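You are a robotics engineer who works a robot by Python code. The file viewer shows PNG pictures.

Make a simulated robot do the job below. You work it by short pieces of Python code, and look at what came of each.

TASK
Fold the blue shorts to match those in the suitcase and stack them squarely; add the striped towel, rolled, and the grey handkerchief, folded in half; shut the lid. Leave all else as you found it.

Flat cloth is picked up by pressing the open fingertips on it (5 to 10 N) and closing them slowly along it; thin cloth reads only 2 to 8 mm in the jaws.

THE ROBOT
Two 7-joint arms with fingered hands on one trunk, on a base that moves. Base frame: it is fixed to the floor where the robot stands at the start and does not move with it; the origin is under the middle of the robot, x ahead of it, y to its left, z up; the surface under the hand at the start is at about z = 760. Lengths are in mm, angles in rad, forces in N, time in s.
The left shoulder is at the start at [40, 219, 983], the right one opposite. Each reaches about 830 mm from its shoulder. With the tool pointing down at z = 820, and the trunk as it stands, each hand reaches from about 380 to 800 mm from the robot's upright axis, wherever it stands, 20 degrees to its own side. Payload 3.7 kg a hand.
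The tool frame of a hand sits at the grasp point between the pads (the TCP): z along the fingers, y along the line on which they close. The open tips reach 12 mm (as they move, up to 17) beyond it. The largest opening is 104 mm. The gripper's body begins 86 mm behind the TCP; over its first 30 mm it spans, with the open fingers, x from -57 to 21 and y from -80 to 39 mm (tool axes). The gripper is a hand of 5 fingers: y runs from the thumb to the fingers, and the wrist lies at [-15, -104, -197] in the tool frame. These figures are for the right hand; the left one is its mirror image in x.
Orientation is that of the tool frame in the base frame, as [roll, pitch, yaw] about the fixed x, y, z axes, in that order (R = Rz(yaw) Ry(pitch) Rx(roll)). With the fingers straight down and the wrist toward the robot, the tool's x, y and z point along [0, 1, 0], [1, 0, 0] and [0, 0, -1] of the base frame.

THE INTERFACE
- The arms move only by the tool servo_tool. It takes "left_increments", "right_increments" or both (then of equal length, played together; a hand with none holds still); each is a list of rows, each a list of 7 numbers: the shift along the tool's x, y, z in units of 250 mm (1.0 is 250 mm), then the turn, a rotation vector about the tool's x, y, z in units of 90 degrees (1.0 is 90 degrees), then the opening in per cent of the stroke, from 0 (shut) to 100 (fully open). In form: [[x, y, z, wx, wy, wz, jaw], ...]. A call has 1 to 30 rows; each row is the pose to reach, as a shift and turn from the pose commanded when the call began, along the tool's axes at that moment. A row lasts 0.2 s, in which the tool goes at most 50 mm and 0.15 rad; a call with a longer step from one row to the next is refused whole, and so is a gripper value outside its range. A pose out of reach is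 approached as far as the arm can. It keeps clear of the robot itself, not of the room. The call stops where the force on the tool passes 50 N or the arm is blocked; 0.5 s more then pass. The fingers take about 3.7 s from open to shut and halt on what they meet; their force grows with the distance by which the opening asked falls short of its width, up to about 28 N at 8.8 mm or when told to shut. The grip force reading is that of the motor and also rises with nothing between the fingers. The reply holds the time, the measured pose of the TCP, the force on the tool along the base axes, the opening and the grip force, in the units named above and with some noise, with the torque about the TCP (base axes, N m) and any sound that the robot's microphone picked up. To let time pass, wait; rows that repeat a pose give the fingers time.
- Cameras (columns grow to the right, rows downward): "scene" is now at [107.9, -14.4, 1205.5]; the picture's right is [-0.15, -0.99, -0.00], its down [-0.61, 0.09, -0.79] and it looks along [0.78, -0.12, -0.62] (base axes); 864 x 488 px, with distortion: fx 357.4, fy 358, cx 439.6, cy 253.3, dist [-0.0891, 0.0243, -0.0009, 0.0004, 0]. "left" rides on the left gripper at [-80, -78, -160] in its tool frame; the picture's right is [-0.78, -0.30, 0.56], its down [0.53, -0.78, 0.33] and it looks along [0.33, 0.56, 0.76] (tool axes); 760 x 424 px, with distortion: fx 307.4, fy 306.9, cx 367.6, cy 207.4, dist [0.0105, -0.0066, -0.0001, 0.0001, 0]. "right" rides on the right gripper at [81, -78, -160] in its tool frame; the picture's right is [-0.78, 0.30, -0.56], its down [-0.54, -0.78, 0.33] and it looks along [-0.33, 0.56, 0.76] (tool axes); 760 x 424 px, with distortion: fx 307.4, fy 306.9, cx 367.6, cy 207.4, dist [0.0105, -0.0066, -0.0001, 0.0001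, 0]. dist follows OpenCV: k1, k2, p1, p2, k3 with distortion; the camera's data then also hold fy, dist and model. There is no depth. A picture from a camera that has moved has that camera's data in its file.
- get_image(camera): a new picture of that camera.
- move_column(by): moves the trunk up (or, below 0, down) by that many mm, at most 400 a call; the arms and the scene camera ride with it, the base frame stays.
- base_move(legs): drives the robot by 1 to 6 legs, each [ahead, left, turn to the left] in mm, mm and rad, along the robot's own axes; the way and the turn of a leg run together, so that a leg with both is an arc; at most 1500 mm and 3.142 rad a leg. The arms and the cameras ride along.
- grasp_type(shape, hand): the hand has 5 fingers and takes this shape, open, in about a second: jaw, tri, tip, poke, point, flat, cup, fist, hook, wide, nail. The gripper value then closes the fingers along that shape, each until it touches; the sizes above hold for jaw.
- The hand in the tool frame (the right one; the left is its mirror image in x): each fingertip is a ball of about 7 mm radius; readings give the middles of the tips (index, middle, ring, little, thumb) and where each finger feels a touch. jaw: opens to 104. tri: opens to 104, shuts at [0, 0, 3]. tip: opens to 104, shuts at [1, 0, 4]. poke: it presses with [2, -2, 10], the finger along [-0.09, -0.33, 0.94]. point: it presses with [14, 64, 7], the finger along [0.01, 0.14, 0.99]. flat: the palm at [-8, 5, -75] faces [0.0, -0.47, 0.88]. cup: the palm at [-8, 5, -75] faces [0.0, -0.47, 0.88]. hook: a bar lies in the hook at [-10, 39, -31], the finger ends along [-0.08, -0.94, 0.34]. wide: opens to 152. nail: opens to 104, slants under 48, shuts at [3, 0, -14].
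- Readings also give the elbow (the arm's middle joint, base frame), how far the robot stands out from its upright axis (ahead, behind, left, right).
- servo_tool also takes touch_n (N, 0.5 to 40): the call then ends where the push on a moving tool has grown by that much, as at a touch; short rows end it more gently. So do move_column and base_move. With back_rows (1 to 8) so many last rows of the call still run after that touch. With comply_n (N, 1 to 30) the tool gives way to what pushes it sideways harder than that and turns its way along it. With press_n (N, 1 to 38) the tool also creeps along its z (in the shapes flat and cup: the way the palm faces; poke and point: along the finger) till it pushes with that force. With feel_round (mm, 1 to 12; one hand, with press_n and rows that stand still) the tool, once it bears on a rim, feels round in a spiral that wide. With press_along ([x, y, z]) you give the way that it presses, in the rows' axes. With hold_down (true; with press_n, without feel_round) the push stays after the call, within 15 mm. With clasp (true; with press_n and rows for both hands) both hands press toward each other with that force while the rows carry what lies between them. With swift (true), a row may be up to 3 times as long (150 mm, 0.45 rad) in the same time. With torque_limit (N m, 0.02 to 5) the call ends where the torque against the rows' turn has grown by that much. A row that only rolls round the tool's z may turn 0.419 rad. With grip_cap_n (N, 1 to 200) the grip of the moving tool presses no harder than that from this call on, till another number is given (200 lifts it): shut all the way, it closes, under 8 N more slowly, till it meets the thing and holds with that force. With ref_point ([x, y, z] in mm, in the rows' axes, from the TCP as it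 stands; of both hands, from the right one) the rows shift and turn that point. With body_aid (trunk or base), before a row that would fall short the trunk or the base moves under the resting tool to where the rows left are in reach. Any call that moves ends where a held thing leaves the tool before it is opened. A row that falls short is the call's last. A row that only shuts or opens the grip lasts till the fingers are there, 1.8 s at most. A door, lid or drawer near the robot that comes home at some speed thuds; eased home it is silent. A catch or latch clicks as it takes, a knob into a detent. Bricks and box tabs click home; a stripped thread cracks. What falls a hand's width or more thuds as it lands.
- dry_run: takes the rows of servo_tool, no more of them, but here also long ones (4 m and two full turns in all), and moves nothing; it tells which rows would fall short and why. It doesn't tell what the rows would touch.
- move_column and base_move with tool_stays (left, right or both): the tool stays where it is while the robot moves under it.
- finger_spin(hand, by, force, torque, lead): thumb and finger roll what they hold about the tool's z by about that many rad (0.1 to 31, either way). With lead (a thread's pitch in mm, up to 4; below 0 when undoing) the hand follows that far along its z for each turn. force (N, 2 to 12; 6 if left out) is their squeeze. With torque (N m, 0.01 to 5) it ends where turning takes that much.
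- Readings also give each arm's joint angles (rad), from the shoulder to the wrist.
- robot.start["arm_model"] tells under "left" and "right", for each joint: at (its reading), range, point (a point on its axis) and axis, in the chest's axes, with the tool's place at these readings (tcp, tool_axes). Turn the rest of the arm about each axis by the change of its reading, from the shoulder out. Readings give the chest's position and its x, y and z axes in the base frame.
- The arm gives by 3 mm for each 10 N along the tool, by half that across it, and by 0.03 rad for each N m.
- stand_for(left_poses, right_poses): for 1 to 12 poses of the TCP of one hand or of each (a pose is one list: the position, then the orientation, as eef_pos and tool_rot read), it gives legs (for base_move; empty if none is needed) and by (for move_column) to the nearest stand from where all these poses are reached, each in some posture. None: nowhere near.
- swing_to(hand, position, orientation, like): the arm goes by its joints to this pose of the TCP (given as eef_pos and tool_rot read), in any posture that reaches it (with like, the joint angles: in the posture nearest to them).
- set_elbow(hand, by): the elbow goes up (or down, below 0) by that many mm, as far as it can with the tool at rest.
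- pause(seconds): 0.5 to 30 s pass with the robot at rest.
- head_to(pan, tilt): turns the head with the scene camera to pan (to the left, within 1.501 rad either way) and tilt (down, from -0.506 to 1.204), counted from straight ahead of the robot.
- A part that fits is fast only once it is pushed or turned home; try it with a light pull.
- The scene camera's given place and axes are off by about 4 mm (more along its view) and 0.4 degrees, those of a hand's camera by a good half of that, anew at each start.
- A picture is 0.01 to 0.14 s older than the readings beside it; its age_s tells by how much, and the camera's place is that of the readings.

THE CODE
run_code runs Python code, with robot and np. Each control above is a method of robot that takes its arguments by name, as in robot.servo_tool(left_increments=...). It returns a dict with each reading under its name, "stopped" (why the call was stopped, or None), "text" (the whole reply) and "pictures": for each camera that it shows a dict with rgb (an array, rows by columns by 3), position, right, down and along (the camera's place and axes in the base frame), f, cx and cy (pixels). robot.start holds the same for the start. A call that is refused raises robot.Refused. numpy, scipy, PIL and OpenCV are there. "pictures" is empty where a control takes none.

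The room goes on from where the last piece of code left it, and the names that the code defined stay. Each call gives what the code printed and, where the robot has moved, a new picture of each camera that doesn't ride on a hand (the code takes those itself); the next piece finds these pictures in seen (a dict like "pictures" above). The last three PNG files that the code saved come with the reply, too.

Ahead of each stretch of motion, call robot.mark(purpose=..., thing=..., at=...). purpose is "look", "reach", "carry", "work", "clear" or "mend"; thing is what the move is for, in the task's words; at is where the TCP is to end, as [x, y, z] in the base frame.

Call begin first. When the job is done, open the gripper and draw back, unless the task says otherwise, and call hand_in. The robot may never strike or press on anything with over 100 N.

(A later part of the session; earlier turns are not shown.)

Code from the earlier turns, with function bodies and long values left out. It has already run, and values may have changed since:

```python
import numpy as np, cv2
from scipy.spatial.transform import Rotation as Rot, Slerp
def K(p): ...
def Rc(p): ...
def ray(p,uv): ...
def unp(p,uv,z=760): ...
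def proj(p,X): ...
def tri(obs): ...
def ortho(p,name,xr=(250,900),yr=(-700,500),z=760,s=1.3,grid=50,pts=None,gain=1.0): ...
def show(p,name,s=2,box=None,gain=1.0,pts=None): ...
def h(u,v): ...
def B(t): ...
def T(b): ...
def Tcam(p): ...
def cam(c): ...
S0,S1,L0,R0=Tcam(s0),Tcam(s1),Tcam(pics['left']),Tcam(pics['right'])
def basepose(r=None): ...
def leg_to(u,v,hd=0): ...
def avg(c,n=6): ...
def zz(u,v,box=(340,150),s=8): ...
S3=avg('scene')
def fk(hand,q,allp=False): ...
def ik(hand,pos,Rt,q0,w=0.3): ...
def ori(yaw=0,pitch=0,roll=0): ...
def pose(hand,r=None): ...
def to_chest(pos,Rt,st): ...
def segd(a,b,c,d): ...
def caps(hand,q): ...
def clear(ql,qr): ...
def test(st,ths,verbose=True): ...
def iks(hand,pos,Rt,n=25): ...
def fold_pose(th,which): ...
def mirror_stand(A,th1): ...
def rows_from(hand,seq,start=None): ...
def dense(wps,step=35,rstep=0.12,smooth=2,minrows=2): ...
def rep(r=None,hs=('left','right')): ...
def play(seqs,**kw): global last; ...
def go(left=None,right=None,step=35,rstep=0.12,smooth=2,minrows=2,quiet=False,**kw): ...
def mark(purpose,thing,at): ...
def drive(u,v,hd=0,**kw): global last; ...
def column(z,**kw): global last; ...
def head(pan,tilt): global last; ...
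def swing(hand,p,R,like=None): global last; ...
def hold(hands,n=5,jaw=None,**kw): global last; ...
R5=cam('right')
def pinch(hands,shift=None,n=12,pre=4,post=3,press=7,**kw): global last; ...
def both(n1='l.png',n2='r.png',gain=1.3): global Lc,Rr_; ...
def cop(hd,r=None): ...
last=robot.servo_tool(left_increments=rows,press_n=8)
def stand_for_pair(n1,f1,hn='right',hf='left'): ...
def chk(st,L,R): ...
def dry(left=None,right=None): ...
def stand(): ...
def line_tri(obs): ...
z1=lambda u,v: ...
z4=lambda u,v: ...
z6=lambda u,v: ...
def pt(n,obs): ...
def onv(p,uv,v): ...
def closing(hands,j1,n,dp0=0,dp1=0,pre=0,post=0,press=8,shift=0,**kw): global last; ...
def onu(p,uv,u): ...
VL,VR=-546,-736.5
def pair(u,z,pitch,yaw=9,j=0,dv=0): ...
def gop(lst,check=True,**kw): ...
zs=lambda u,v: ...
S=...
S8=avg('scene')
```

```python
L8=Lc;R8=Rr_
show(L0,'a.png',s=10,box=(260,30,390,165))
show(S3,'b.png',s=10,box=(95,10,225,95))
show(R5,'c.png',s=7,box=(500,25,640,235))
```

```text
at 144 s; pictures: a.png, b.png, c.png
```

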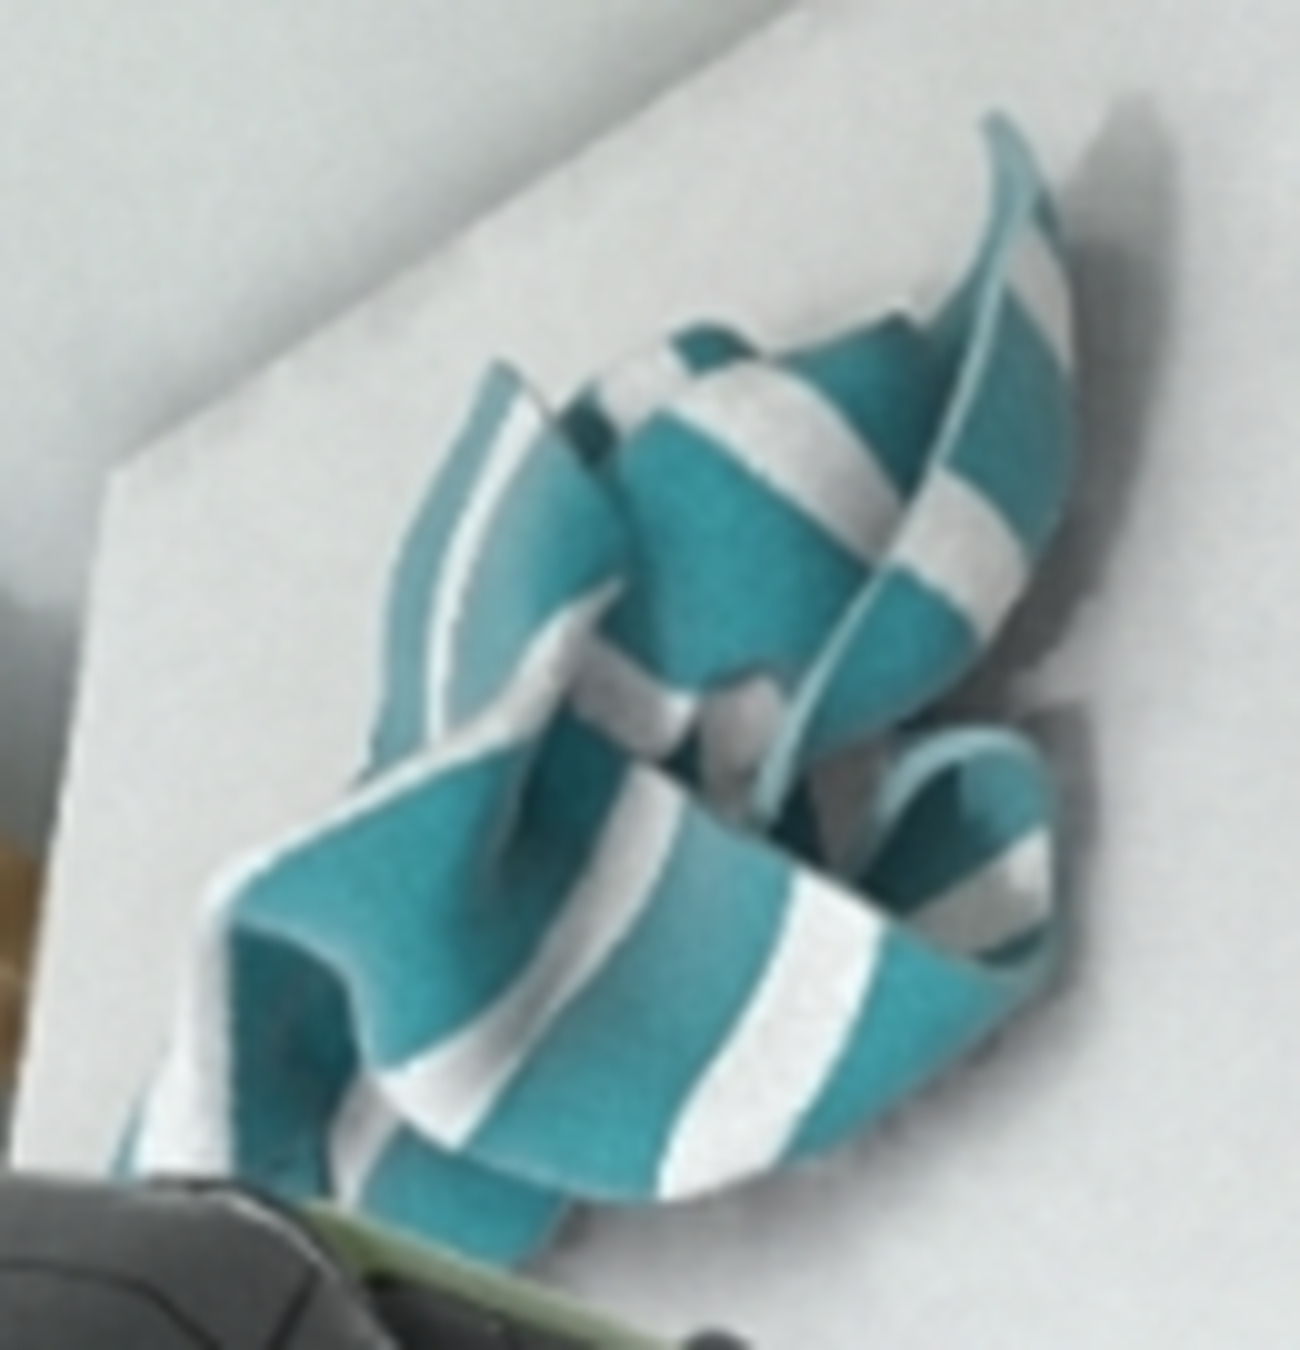

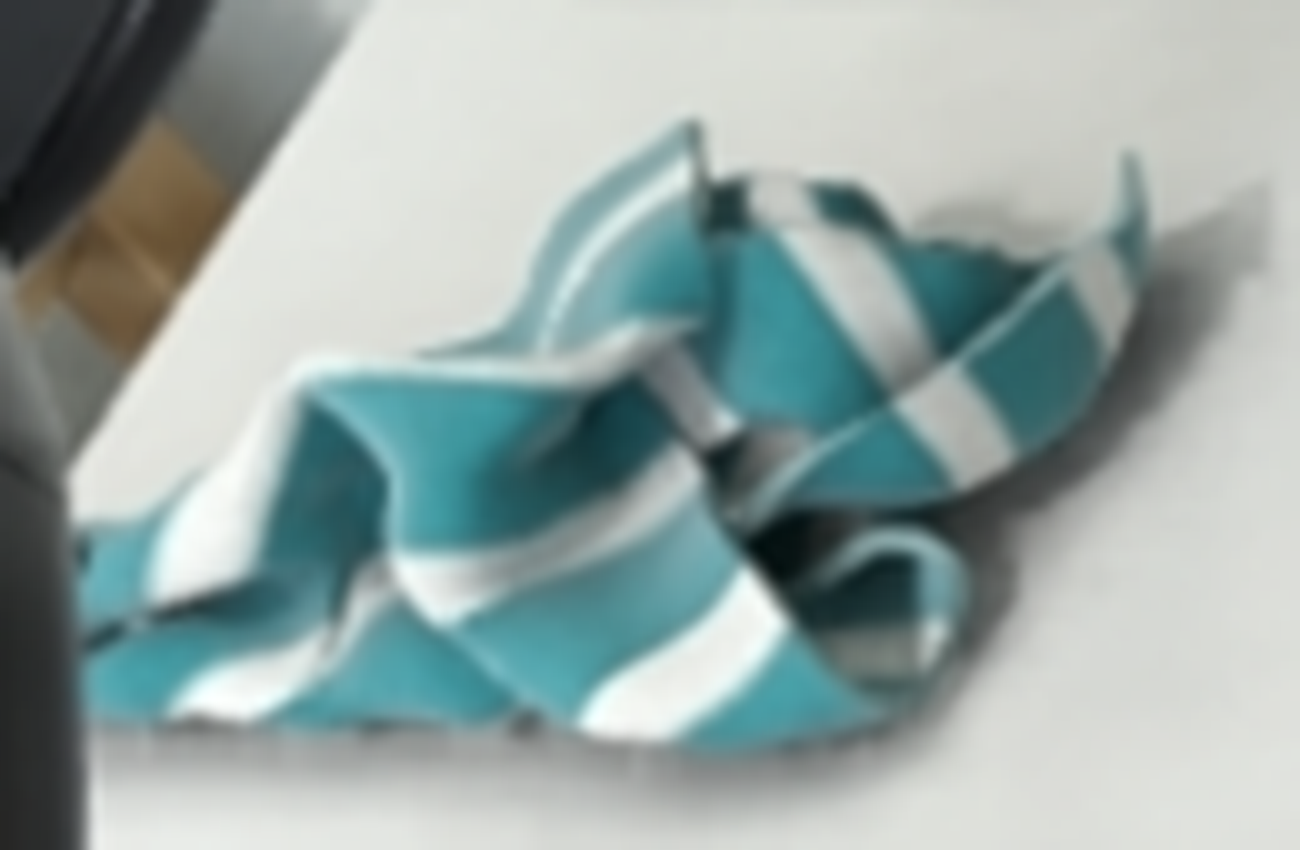

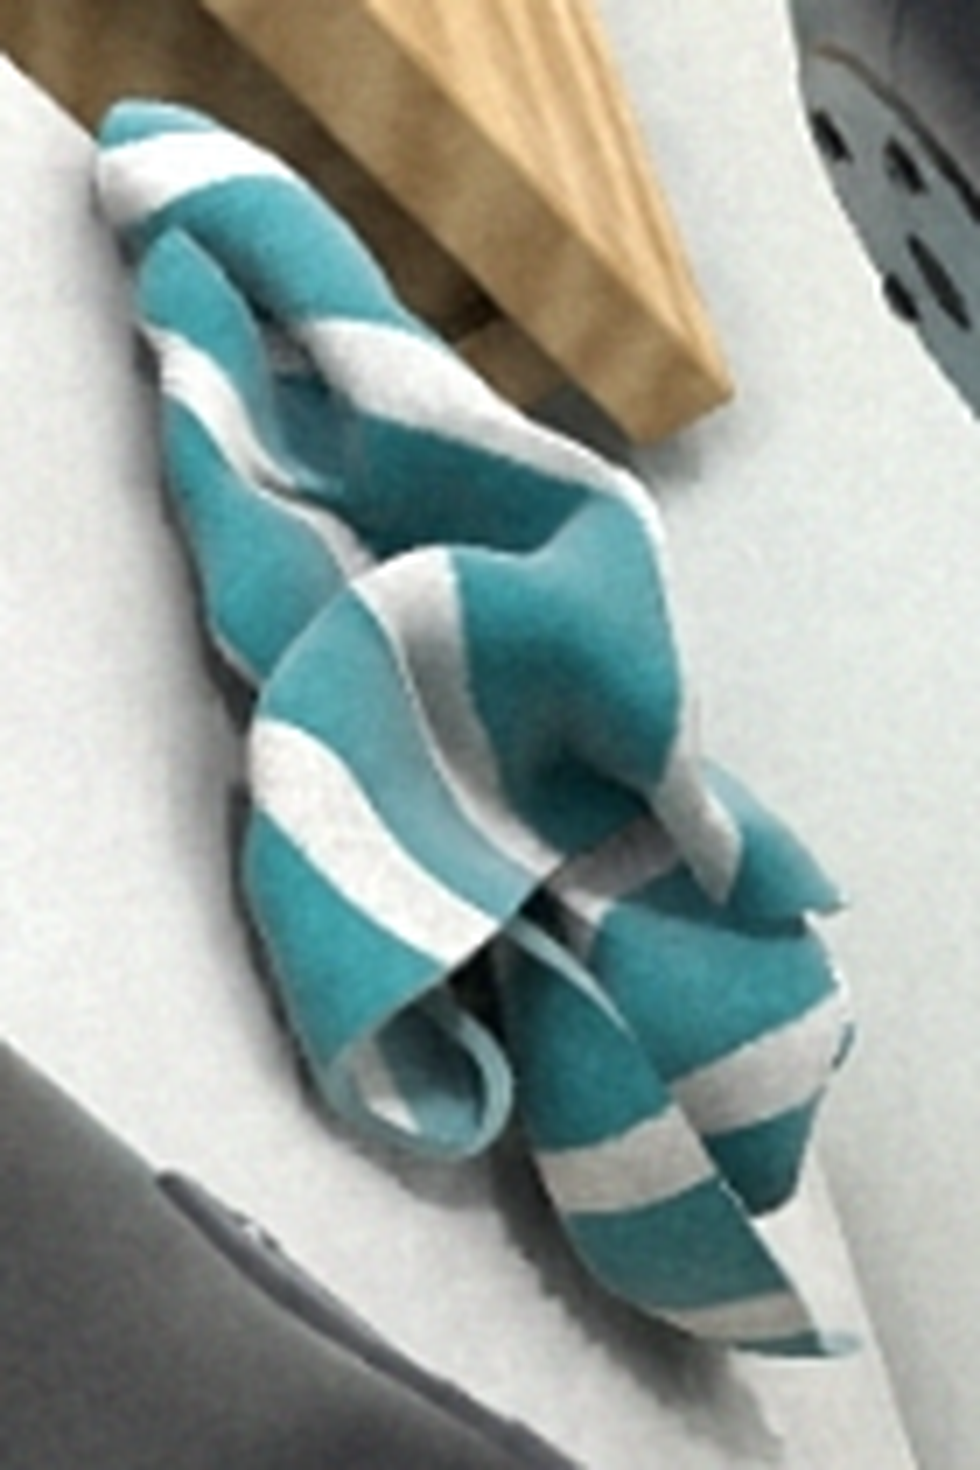

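```python
za=lambda u,v: zz(u,v,(260,30),10); zb=lambda u,v: zz(u,v,(95,10),10); zc=lambda u,v: zz(u,v,(500,25),7)
A=pt('A',[(L0,za(995,112)),(S3,zb(1130,150)),(R5,zc(858,1345)),(L8,h(709,269)),(S8,h(1000,518))])
Bc=pt('B',[(L0,za(497,360)),(S3,zb(692,120)),(R5,zc(848,908))])
pt('A stripe1 in',[(L0,za(1005,285)),(S3,zb(1062,270)),(R5,zc(790,1292))])
pt('A stripe2 a',[(L0,za(940,462)),(S3,zb(950,362)),(R5,zc(715,1172))])
pt('A stripe2 b',[(L0,za(888,555)),(S3,zb(893,402)),(R5,zc(675,1105))])
pt('top s a',[(L0,za(885,912)),(S3,zb(790,615)),(R5,zc(457,967))])
pt('top s b',[(L0,za(800,868)),(S3,zb(748,562)),(R5,zc(497,922))])
pt('top s2 a',[(L0,za(685,795)),(S3,zb(703,482)),(R5,zc(545,878))])
pt('white tip',[(L0,za(620,580)),(S3,zb(700,322)),(R5,zc(722,903))])
pt('peak',[(L0,za(225,900)),(S3,zb(303,372)),(R5,zc(640,490))])
pt('B edge',[(L0,za(632,555)),(S3,zb(708,300)),(R5,zc(790,925))])
print('left end',unp(R5,zc(100,160),775),unp(S8,h(750,577),775))
```

```text
A [938.6 366.9 786.4] [3.4 5.7 6.8 4.8 6. ]
B [913.5 462.4 813.8] [3.5 3.2 3.7]
A stripe1 in [895.4 368.2 786.9] [4.6 3.5 3.5]
A stripe2 a [853.3 378.1 793.1] [4.2 3.3 3.9]
A stripe2 b [837.5 387.2 794.4] [3.9 3.5 3.8]
top s a [770.8 393.  787.4] [4.  4.6 4.6]
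top s b [784.2 407.7 791. ] [3.9 4.5 4.8]
top s2 a [810.9 431.7 792. ] [3.2 4.1 4.5]
white tip [844.7 432.2 810.3] [3.4 3.3 3.7]
peak [794.8 498.9 832. ] [3.6 4.5 3.6]
B edge [837.2 418.6 821. ] [5.1 4.5 2.6]
left end [726.6 613.4 775. ] [744.8 632.3 775. ]
at 144 s; pictures: none, as the robot has not moved
```

```python
def ori2(yaw,pitch=0,side=0):
    """side>0: fingers lean toward tool +x (turn about the closing axis)"""
    return ori(yaw,pitch)@Rot.from_euler('y',side,degrees=True).as_matrix()
def chk1(hand,st,W,q=None):
    q=np.array(last[hand+'_joint angles']) if q is None else q
    for w in W:
        p,R=to_chest(w[0],w[1],st);q,e=ik(hand,p,R,q);P=fk(hand,q,True)[2]
        print('err',round(e,1),p,'q',q,'elbow',P[3].round(),'wrist',P[5].round())
    return q
RA=ori2(-72,0,10);print(RA.round(2))
for cz in (1010,1100):
    chk1('left',(168,280,-25,cz),[([915,370,880],RA),([918,368,778],RA),([860,340,950],RA),([720,250,1150],ori2(-50,20,0)),([680,200,1330],ori2(-40,45,0))])
```

```text
[[ 0.9  0.3  0.2]
 [ 0.3 -0.9  0.1]
 [ 0.2  0.  -1. ]]
err 0.0 [ 639.   397.3 -130. ] q [ 1.4  0.7 -0.7  0.9  1.3 -1.4 -0.9] elbow [282. 422. -37.] wrist [554. 460.  67.]
err 0.0 [ 642.5  396.7 -232. ] q [ 1.2  0.7 -0.7  0.9  1.4 -1.3 -1. ] elbow [270. 421. -84.] wrist [557. 460. -35.]
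err 0.0 [601.8 346.8 -60. ] q [ 1.4  0.8 -0.7  1.2  1.3 -1.6 -0.6] elbow [273. 434. -25.] wrist [516. 410. 137.]
err 0.0 [513.  206.1 140. ] q [ 1.6  0.7 -0.6  1.6  1.2 -1.7  0.3] elbow [290. 412.  35.] wrist [369. 290. 290.]
err 0.0 [497.8 143.9 320. ] q [ 2.   0.5 -0.6  1.6  0.9 -1.6  0.5] elbow [297. 354. 128.] wrist [296. 214. 386.]
err 0.0 [ 639.   397.3 -220. ] q [ 1.2  0.7 -0.7  0.9  1.4 -1.3 -1. ] elbow [268. 425. -81.] wrist [554. 460. -23.]
err 0.0 [ 642.5  396.7 -322. ] q [ 1.   0.7 -0.7  0.7  1.4 -1.1 -1.1] elbow [ 269.  405. -117.] wrist [ 557.  460. -125.]
err 0.0 [ 601.8  346.8 -150. ] q [ 1.2  0.8 -0.7  1.3  1.3 -1.4 -0.6] elbow [251. 446. -72.] wrist [516. 410.  47.]
err 0.0 [513.  206.1  50. ] q [ 1.4  0.8 -0.5  1.9  1.2 -1.6  0.4] elbow [268. 438. -32.] wrist [369. 290. 200.]
err 0.0 [497.8 143.9 230. ] q [ 1.7  0.6 -0.6  1.9  0.8 -1.6  0.6] elbow [308. 381.  55.] wrist [296. 214. 296.]
at 144 s; pictures: none, as the robot has not moved
```

```python
mark('reach','striped towel',[912,368,850])
drive(168,275,-24)
column(1095)
head(0.45,0.7)
S9=avg('scene')
Lw=[([780,290,890],ori2(-55,0,5),40),([912,368,860],RA,36)]
if dry(left=Lw):
    go(left=Lw,step=28)
    L9=avg('left');show(L9,'l.png')
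show(S9,'s.png',s=6,box=(340,150,600,320))
```

```text
base 161.6 276.3 -24.2 None
chest [ 166.   273.9 1095.6] None
every row is in reach
left p [912.6 368.3 859.5] z [ 17.   5. -98.] y [ 31. -95.   0.] F [-0.3 -0.   0.4] w 37.8 gf 0.0 elb [ 584.  560. 1028.] q [ 1.2  0.8 -0.9  0.9  1.5 -1.2 -1. ]
left joints allow a turn about the tool's z of: [0.349, -2.793]
at 152 s; pictures: scene, l.png, s.png
```

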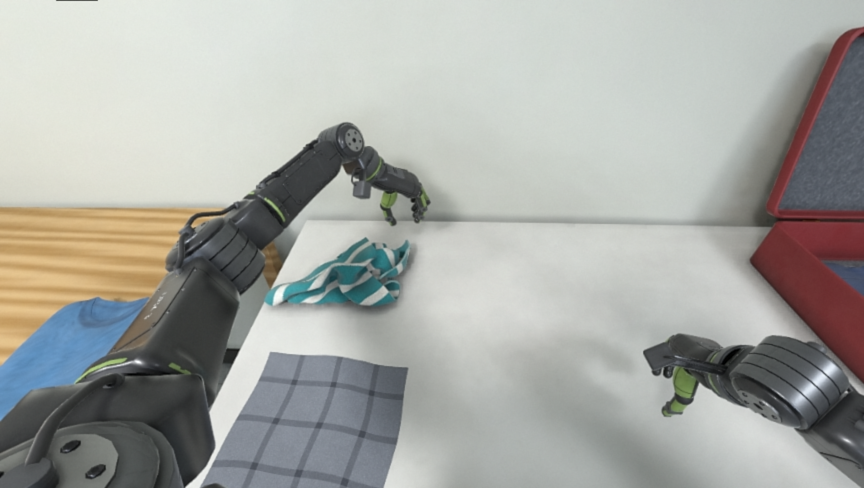

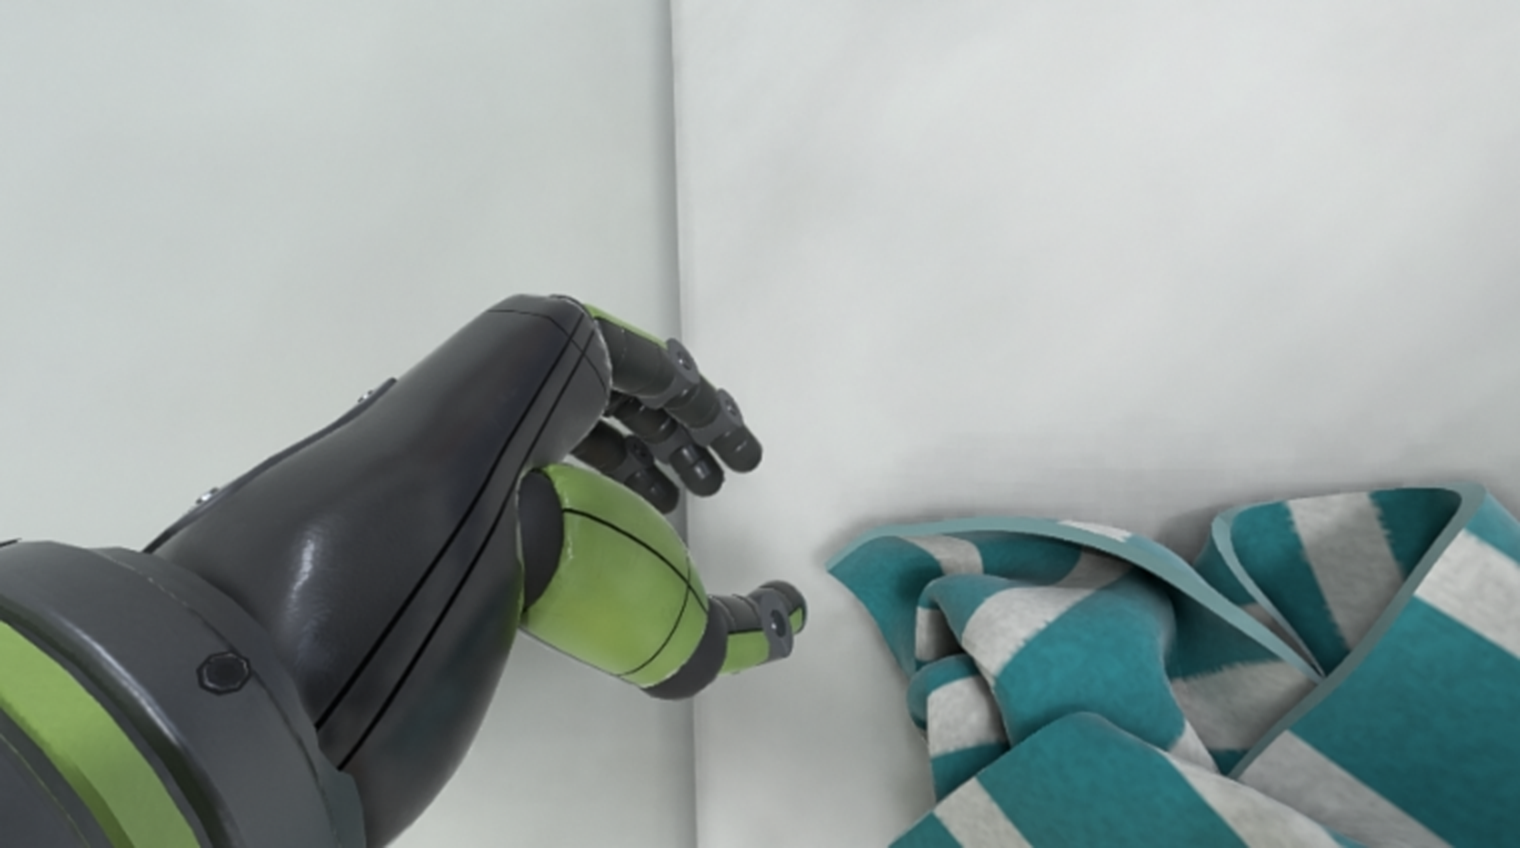

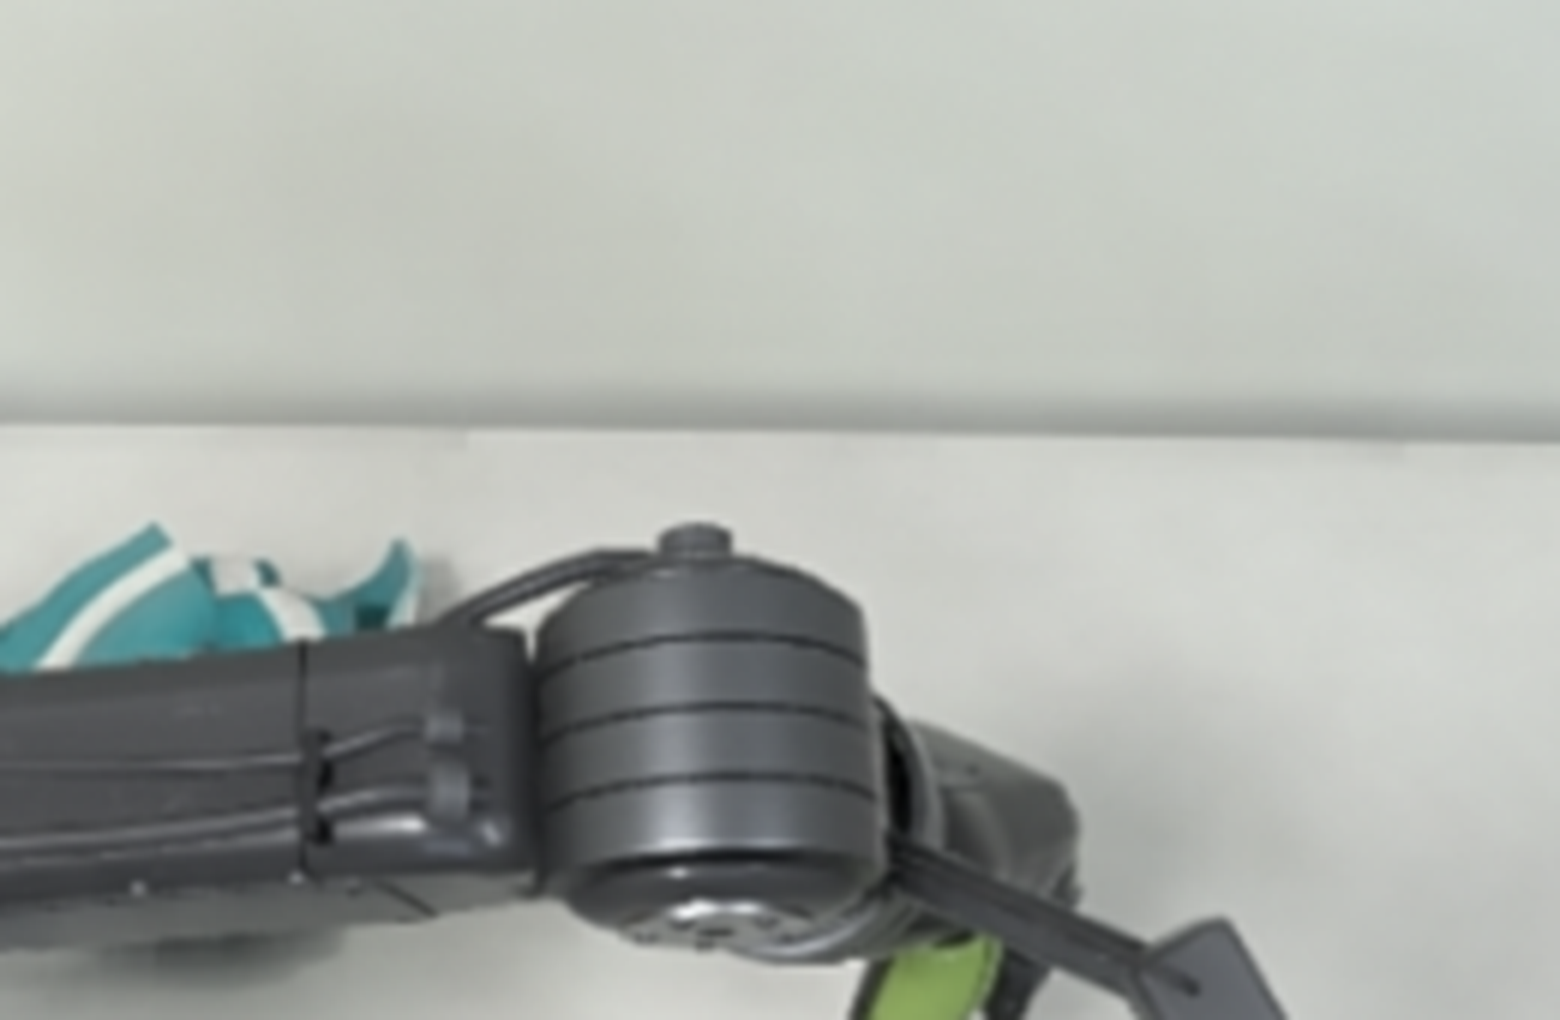

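```python
S9=avg('scene')
A=pt('A',[(L0,za(995,112)),(L8,h(709,269)),(L9,h(828,568))])
pt('A all',[(L9,h(828,568)),(S9,(408.5,239.5)),(S3,zb(1130,150)),(R5,zc(858,1345))])
pt('stripe1 inner',[(L0,za(1005,285)),(L9,h(975,538))])
pt('stripe2 a',[(L0,za(940,462)),(L9,h(1060,525))])
ortho(L9,'o.png',xr=(780,1000),yr=(300,500),s=5,z=785,grid=20)
show(S9,'s.png',s=8,box=(255,180,440,315))
```

```text
A [938.8 368.5 780.8] [1.4 2.4 2.1]
A all [938.7 367.  787.5] [6.2 8.5 5.2 6.8]
stripe1 inner [875.5 365.8 789.7] [7.6 7.6]
stripe2 a [842.1 372.5 795.8] [1.8 1.8]
at 152 s; pictures: o.png, s.png
```

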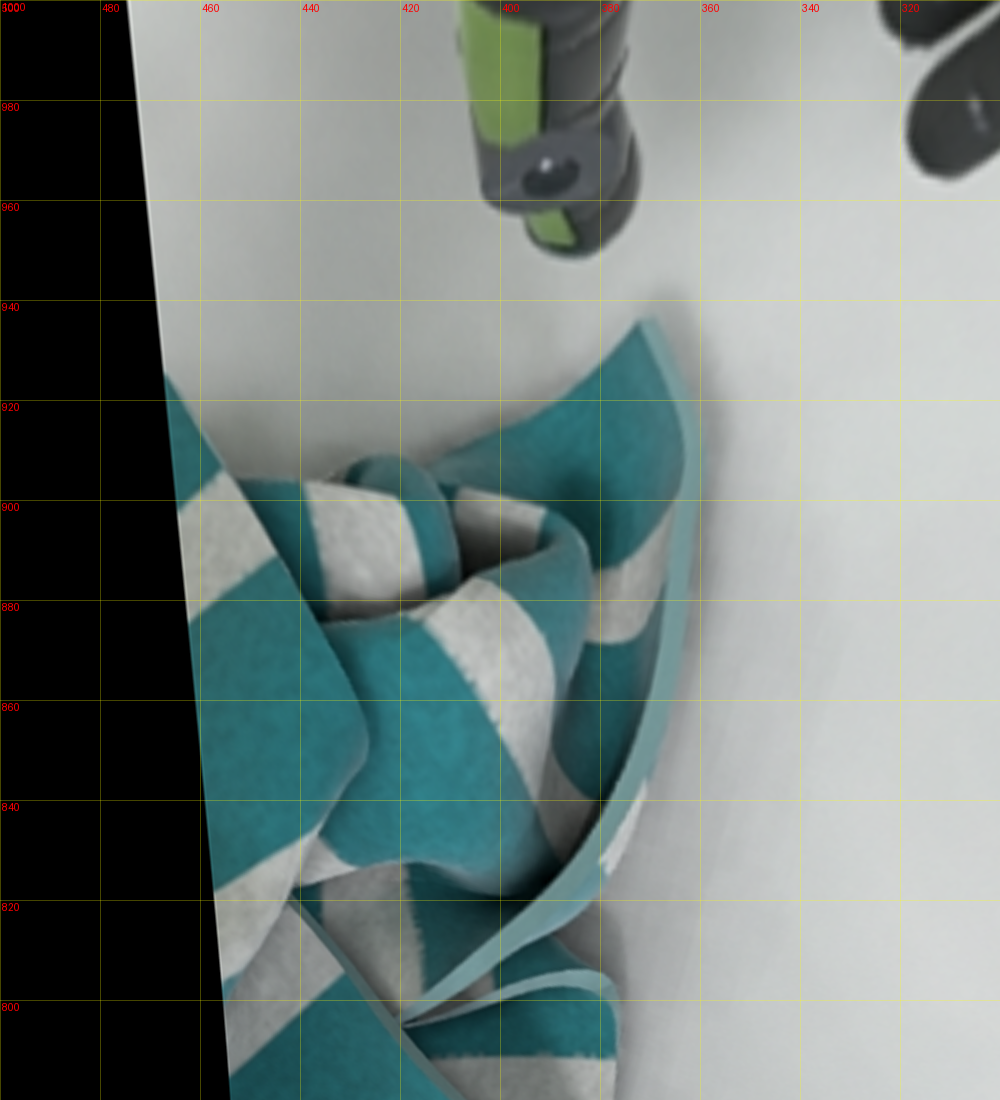

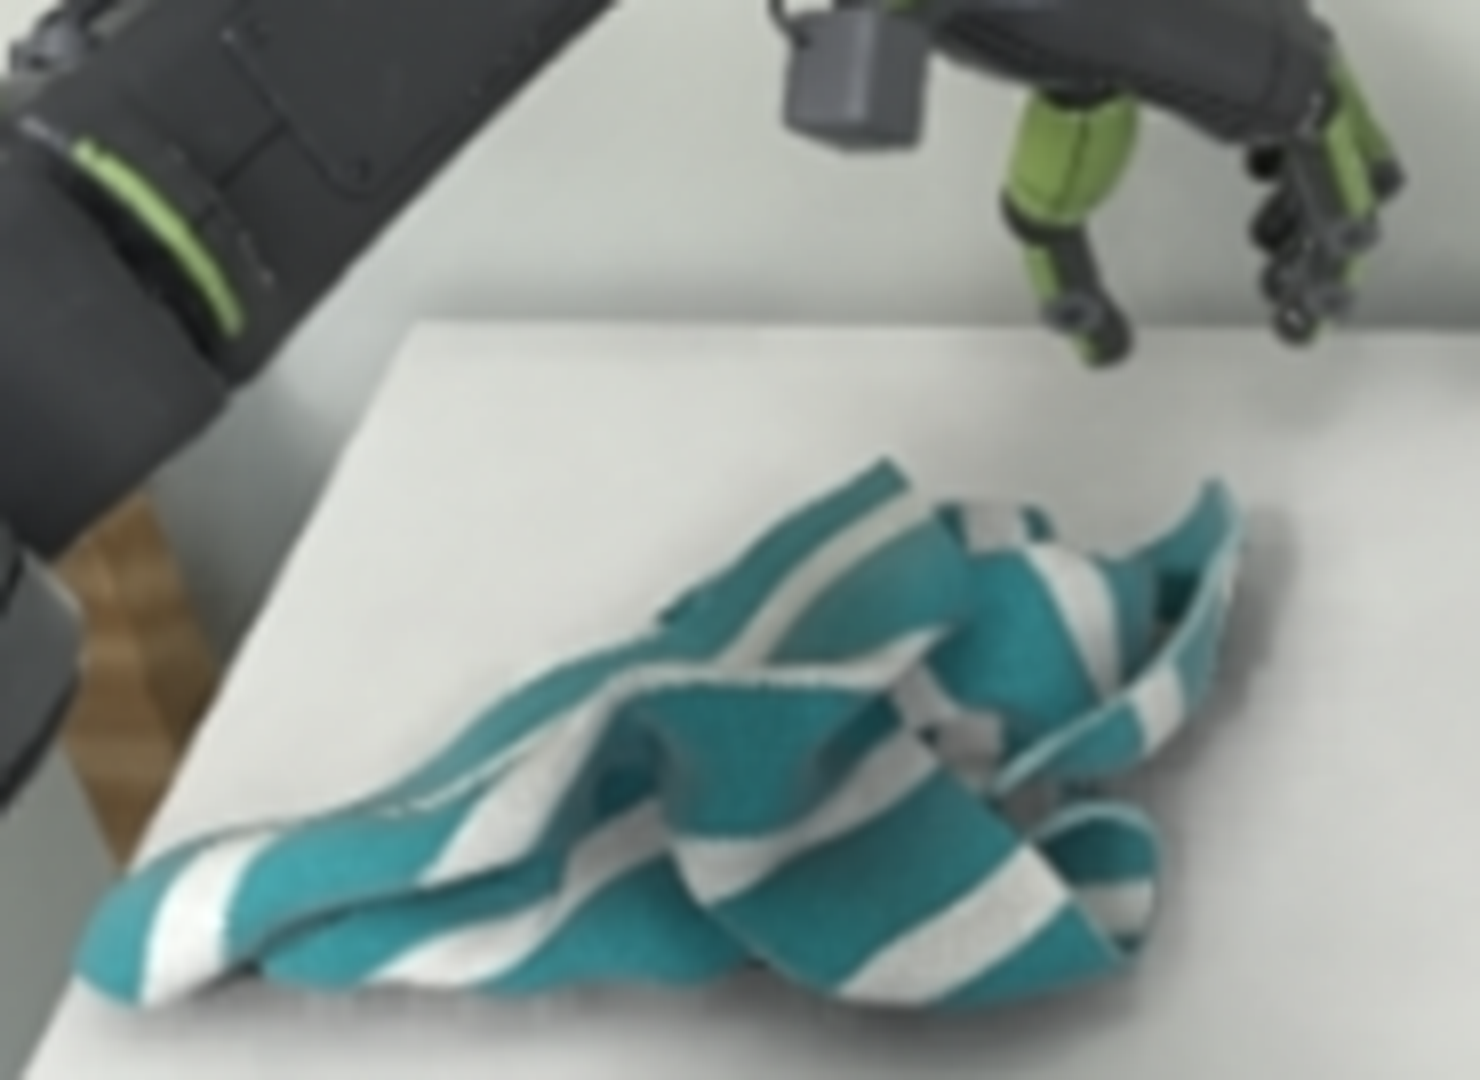

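```python
Lw=[([921,366,815],RA,36),([921,366,774],RA,36)]
if dry(left=Lw):
    mark('reach','striped towel',[921,366,774])
    go(left=Lw[:1],step=20,smooth=1,quiet=True)
    go(left=Lw[1:],step=8,smooth=1,touch_n=3)
    show(cam('left'),'a.png',s=3,box=(250,120,600,424))
    go(left=[(None,None,0)],minrows=8,smooth=0)
    print(last['left_fingertips'])
    show(cam('left'),'b.png',s=3,box=(250,120,600,424))
```

```text
every row is in reach
left p [921.8 366.2 774.6] z [ 17.   5. -98.] y [ 31. -95.   0.] F [-0.1  0.2  0.4] w 37.8 gf 0.1 elb [584. 532. 999.] q [ 1.1  0.7 -0.9  0.7  1.6 -1.  -1.2]
left joints allow a turn about the tool's z of: [0.175, -2.443]
left p [920.9 366.4 774. ] z [ 17.   5. -98.] y [ 31. -95.   0.] F [0.  0.2 0.4] w 6.2 gf 28.1 elb [583. 534. 998.] q [ 1.1  0.7 -0.9  0.7  1.6 -1.  -1.2]
left_mean force: [0.0, 0.01, 0.28]
right_mean force: [0.59, 0.21, -0.26]
left joints allow a turn about the tool's z of: [0.175, -2.443]
[[-7.3, 10.4, 3.2], [11.4, 7.0, 2.1], [26.7, 7.3, -0.1], [43.2, 8.5, -11.6], [-1.7, -0.9, 0.1]]
at 159 s; pictures: scene, a.png, b.png
```

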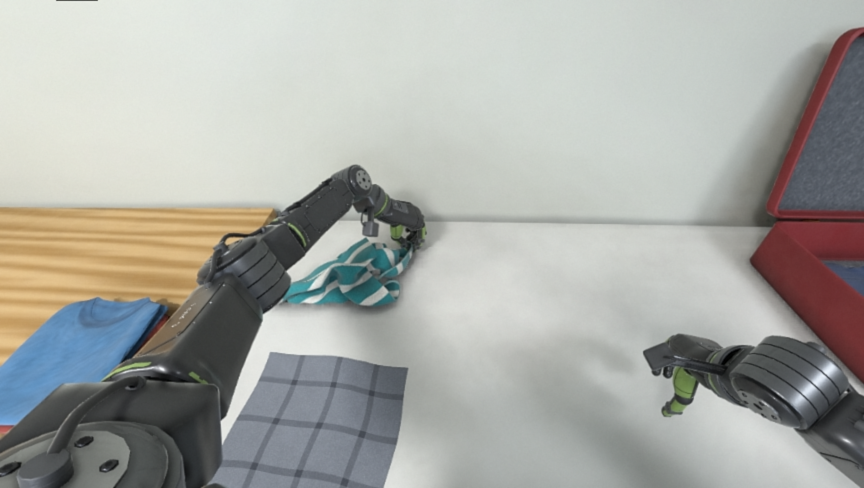

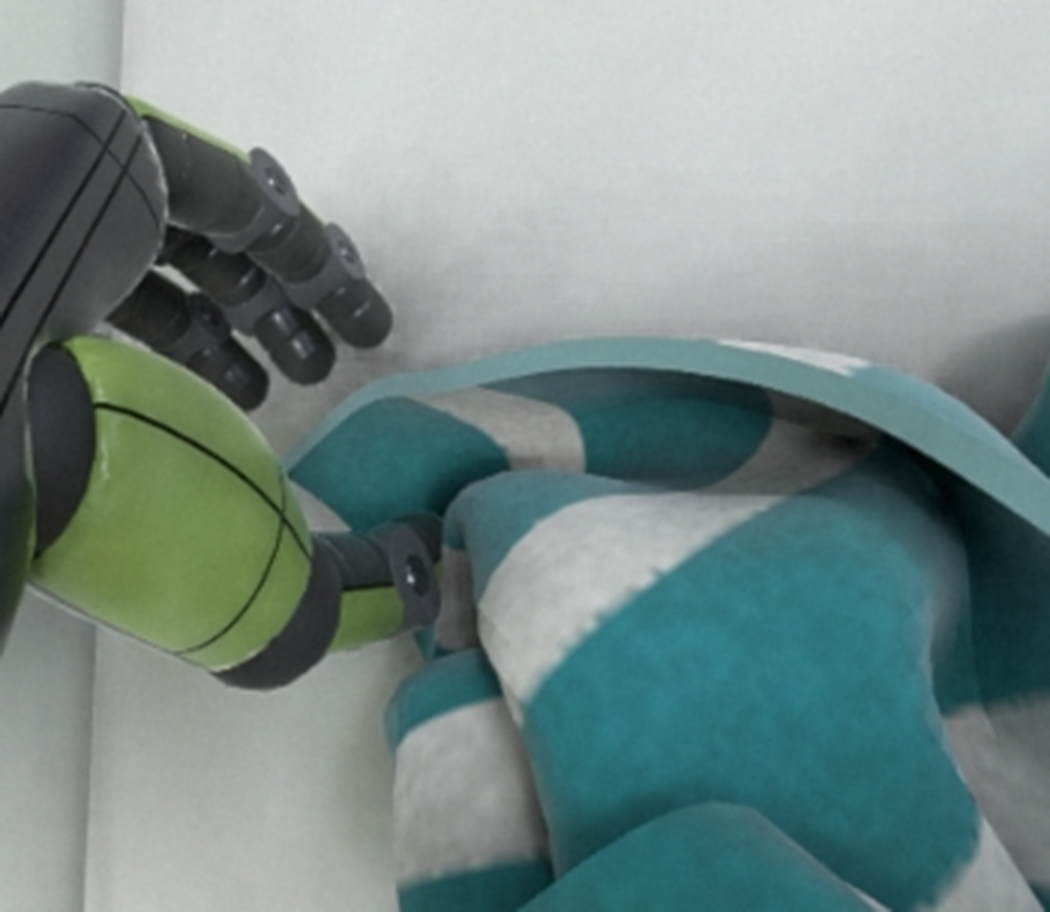

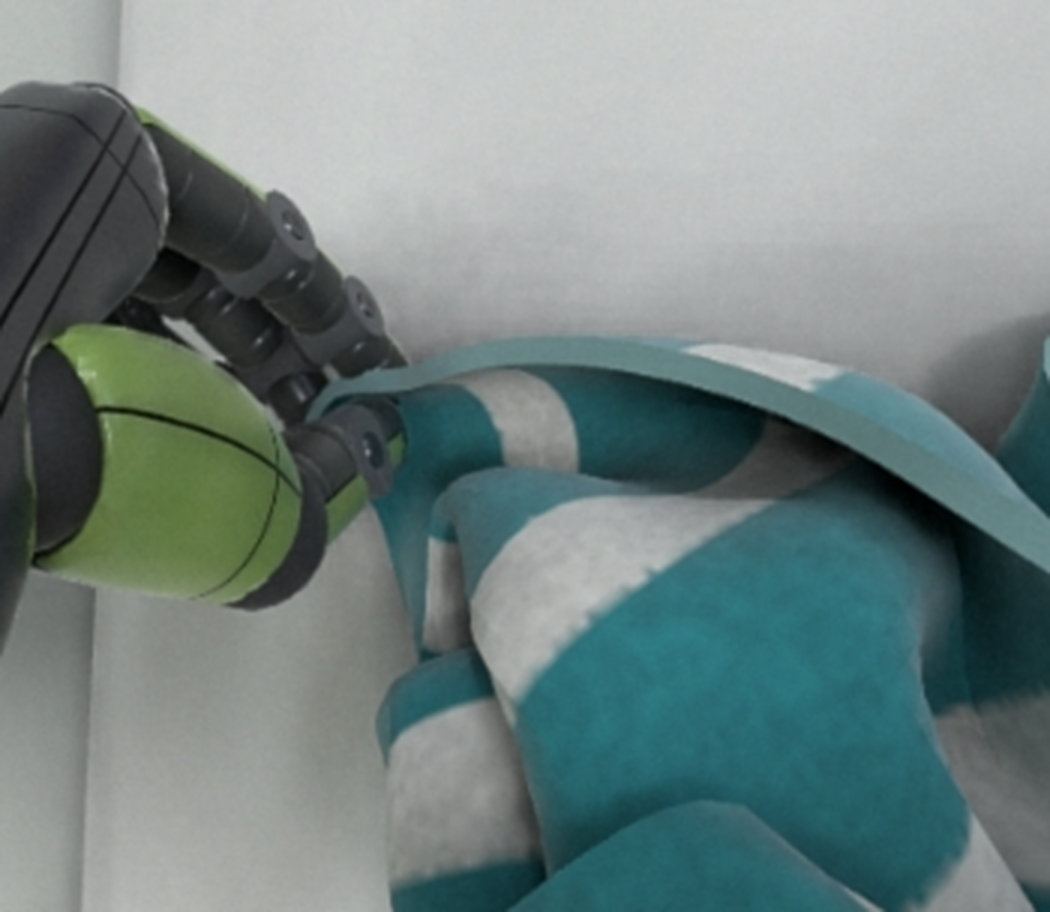

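```python
Lw=[([905,345,860],RA,0),([860,250,1020],ori2(-60,12,5),0),([790,140,1235],ori2(-45,32,0),0)]
if dry(left=Lw):
    mark('carry','striped towel',[790,140,1370])
    go(left=Lw,step=26)
    column(1230)
    head(0.2,0.5)
    S=avg('scene');show(S,'s.png');both()
```

```text
every row is in reach
left p [ 790.6  137.9 1234.9] z [ 38. -37. -85.] y [ 60. -60.  53.] F [ 0.1  0.1 -0.9] w 2.7 gf 28.3 elb [ 602.  494. 1152.] q [ 1.7  0.6 -0.9  1.5  1.1 -1.2  0.5]
left joints allow a turn about the tool's z of: [1.396, -2.094]
chest [ 168.   273.1 1230.3] None
at 169 s; pictures: scene, s.png, l.png, r.png
```

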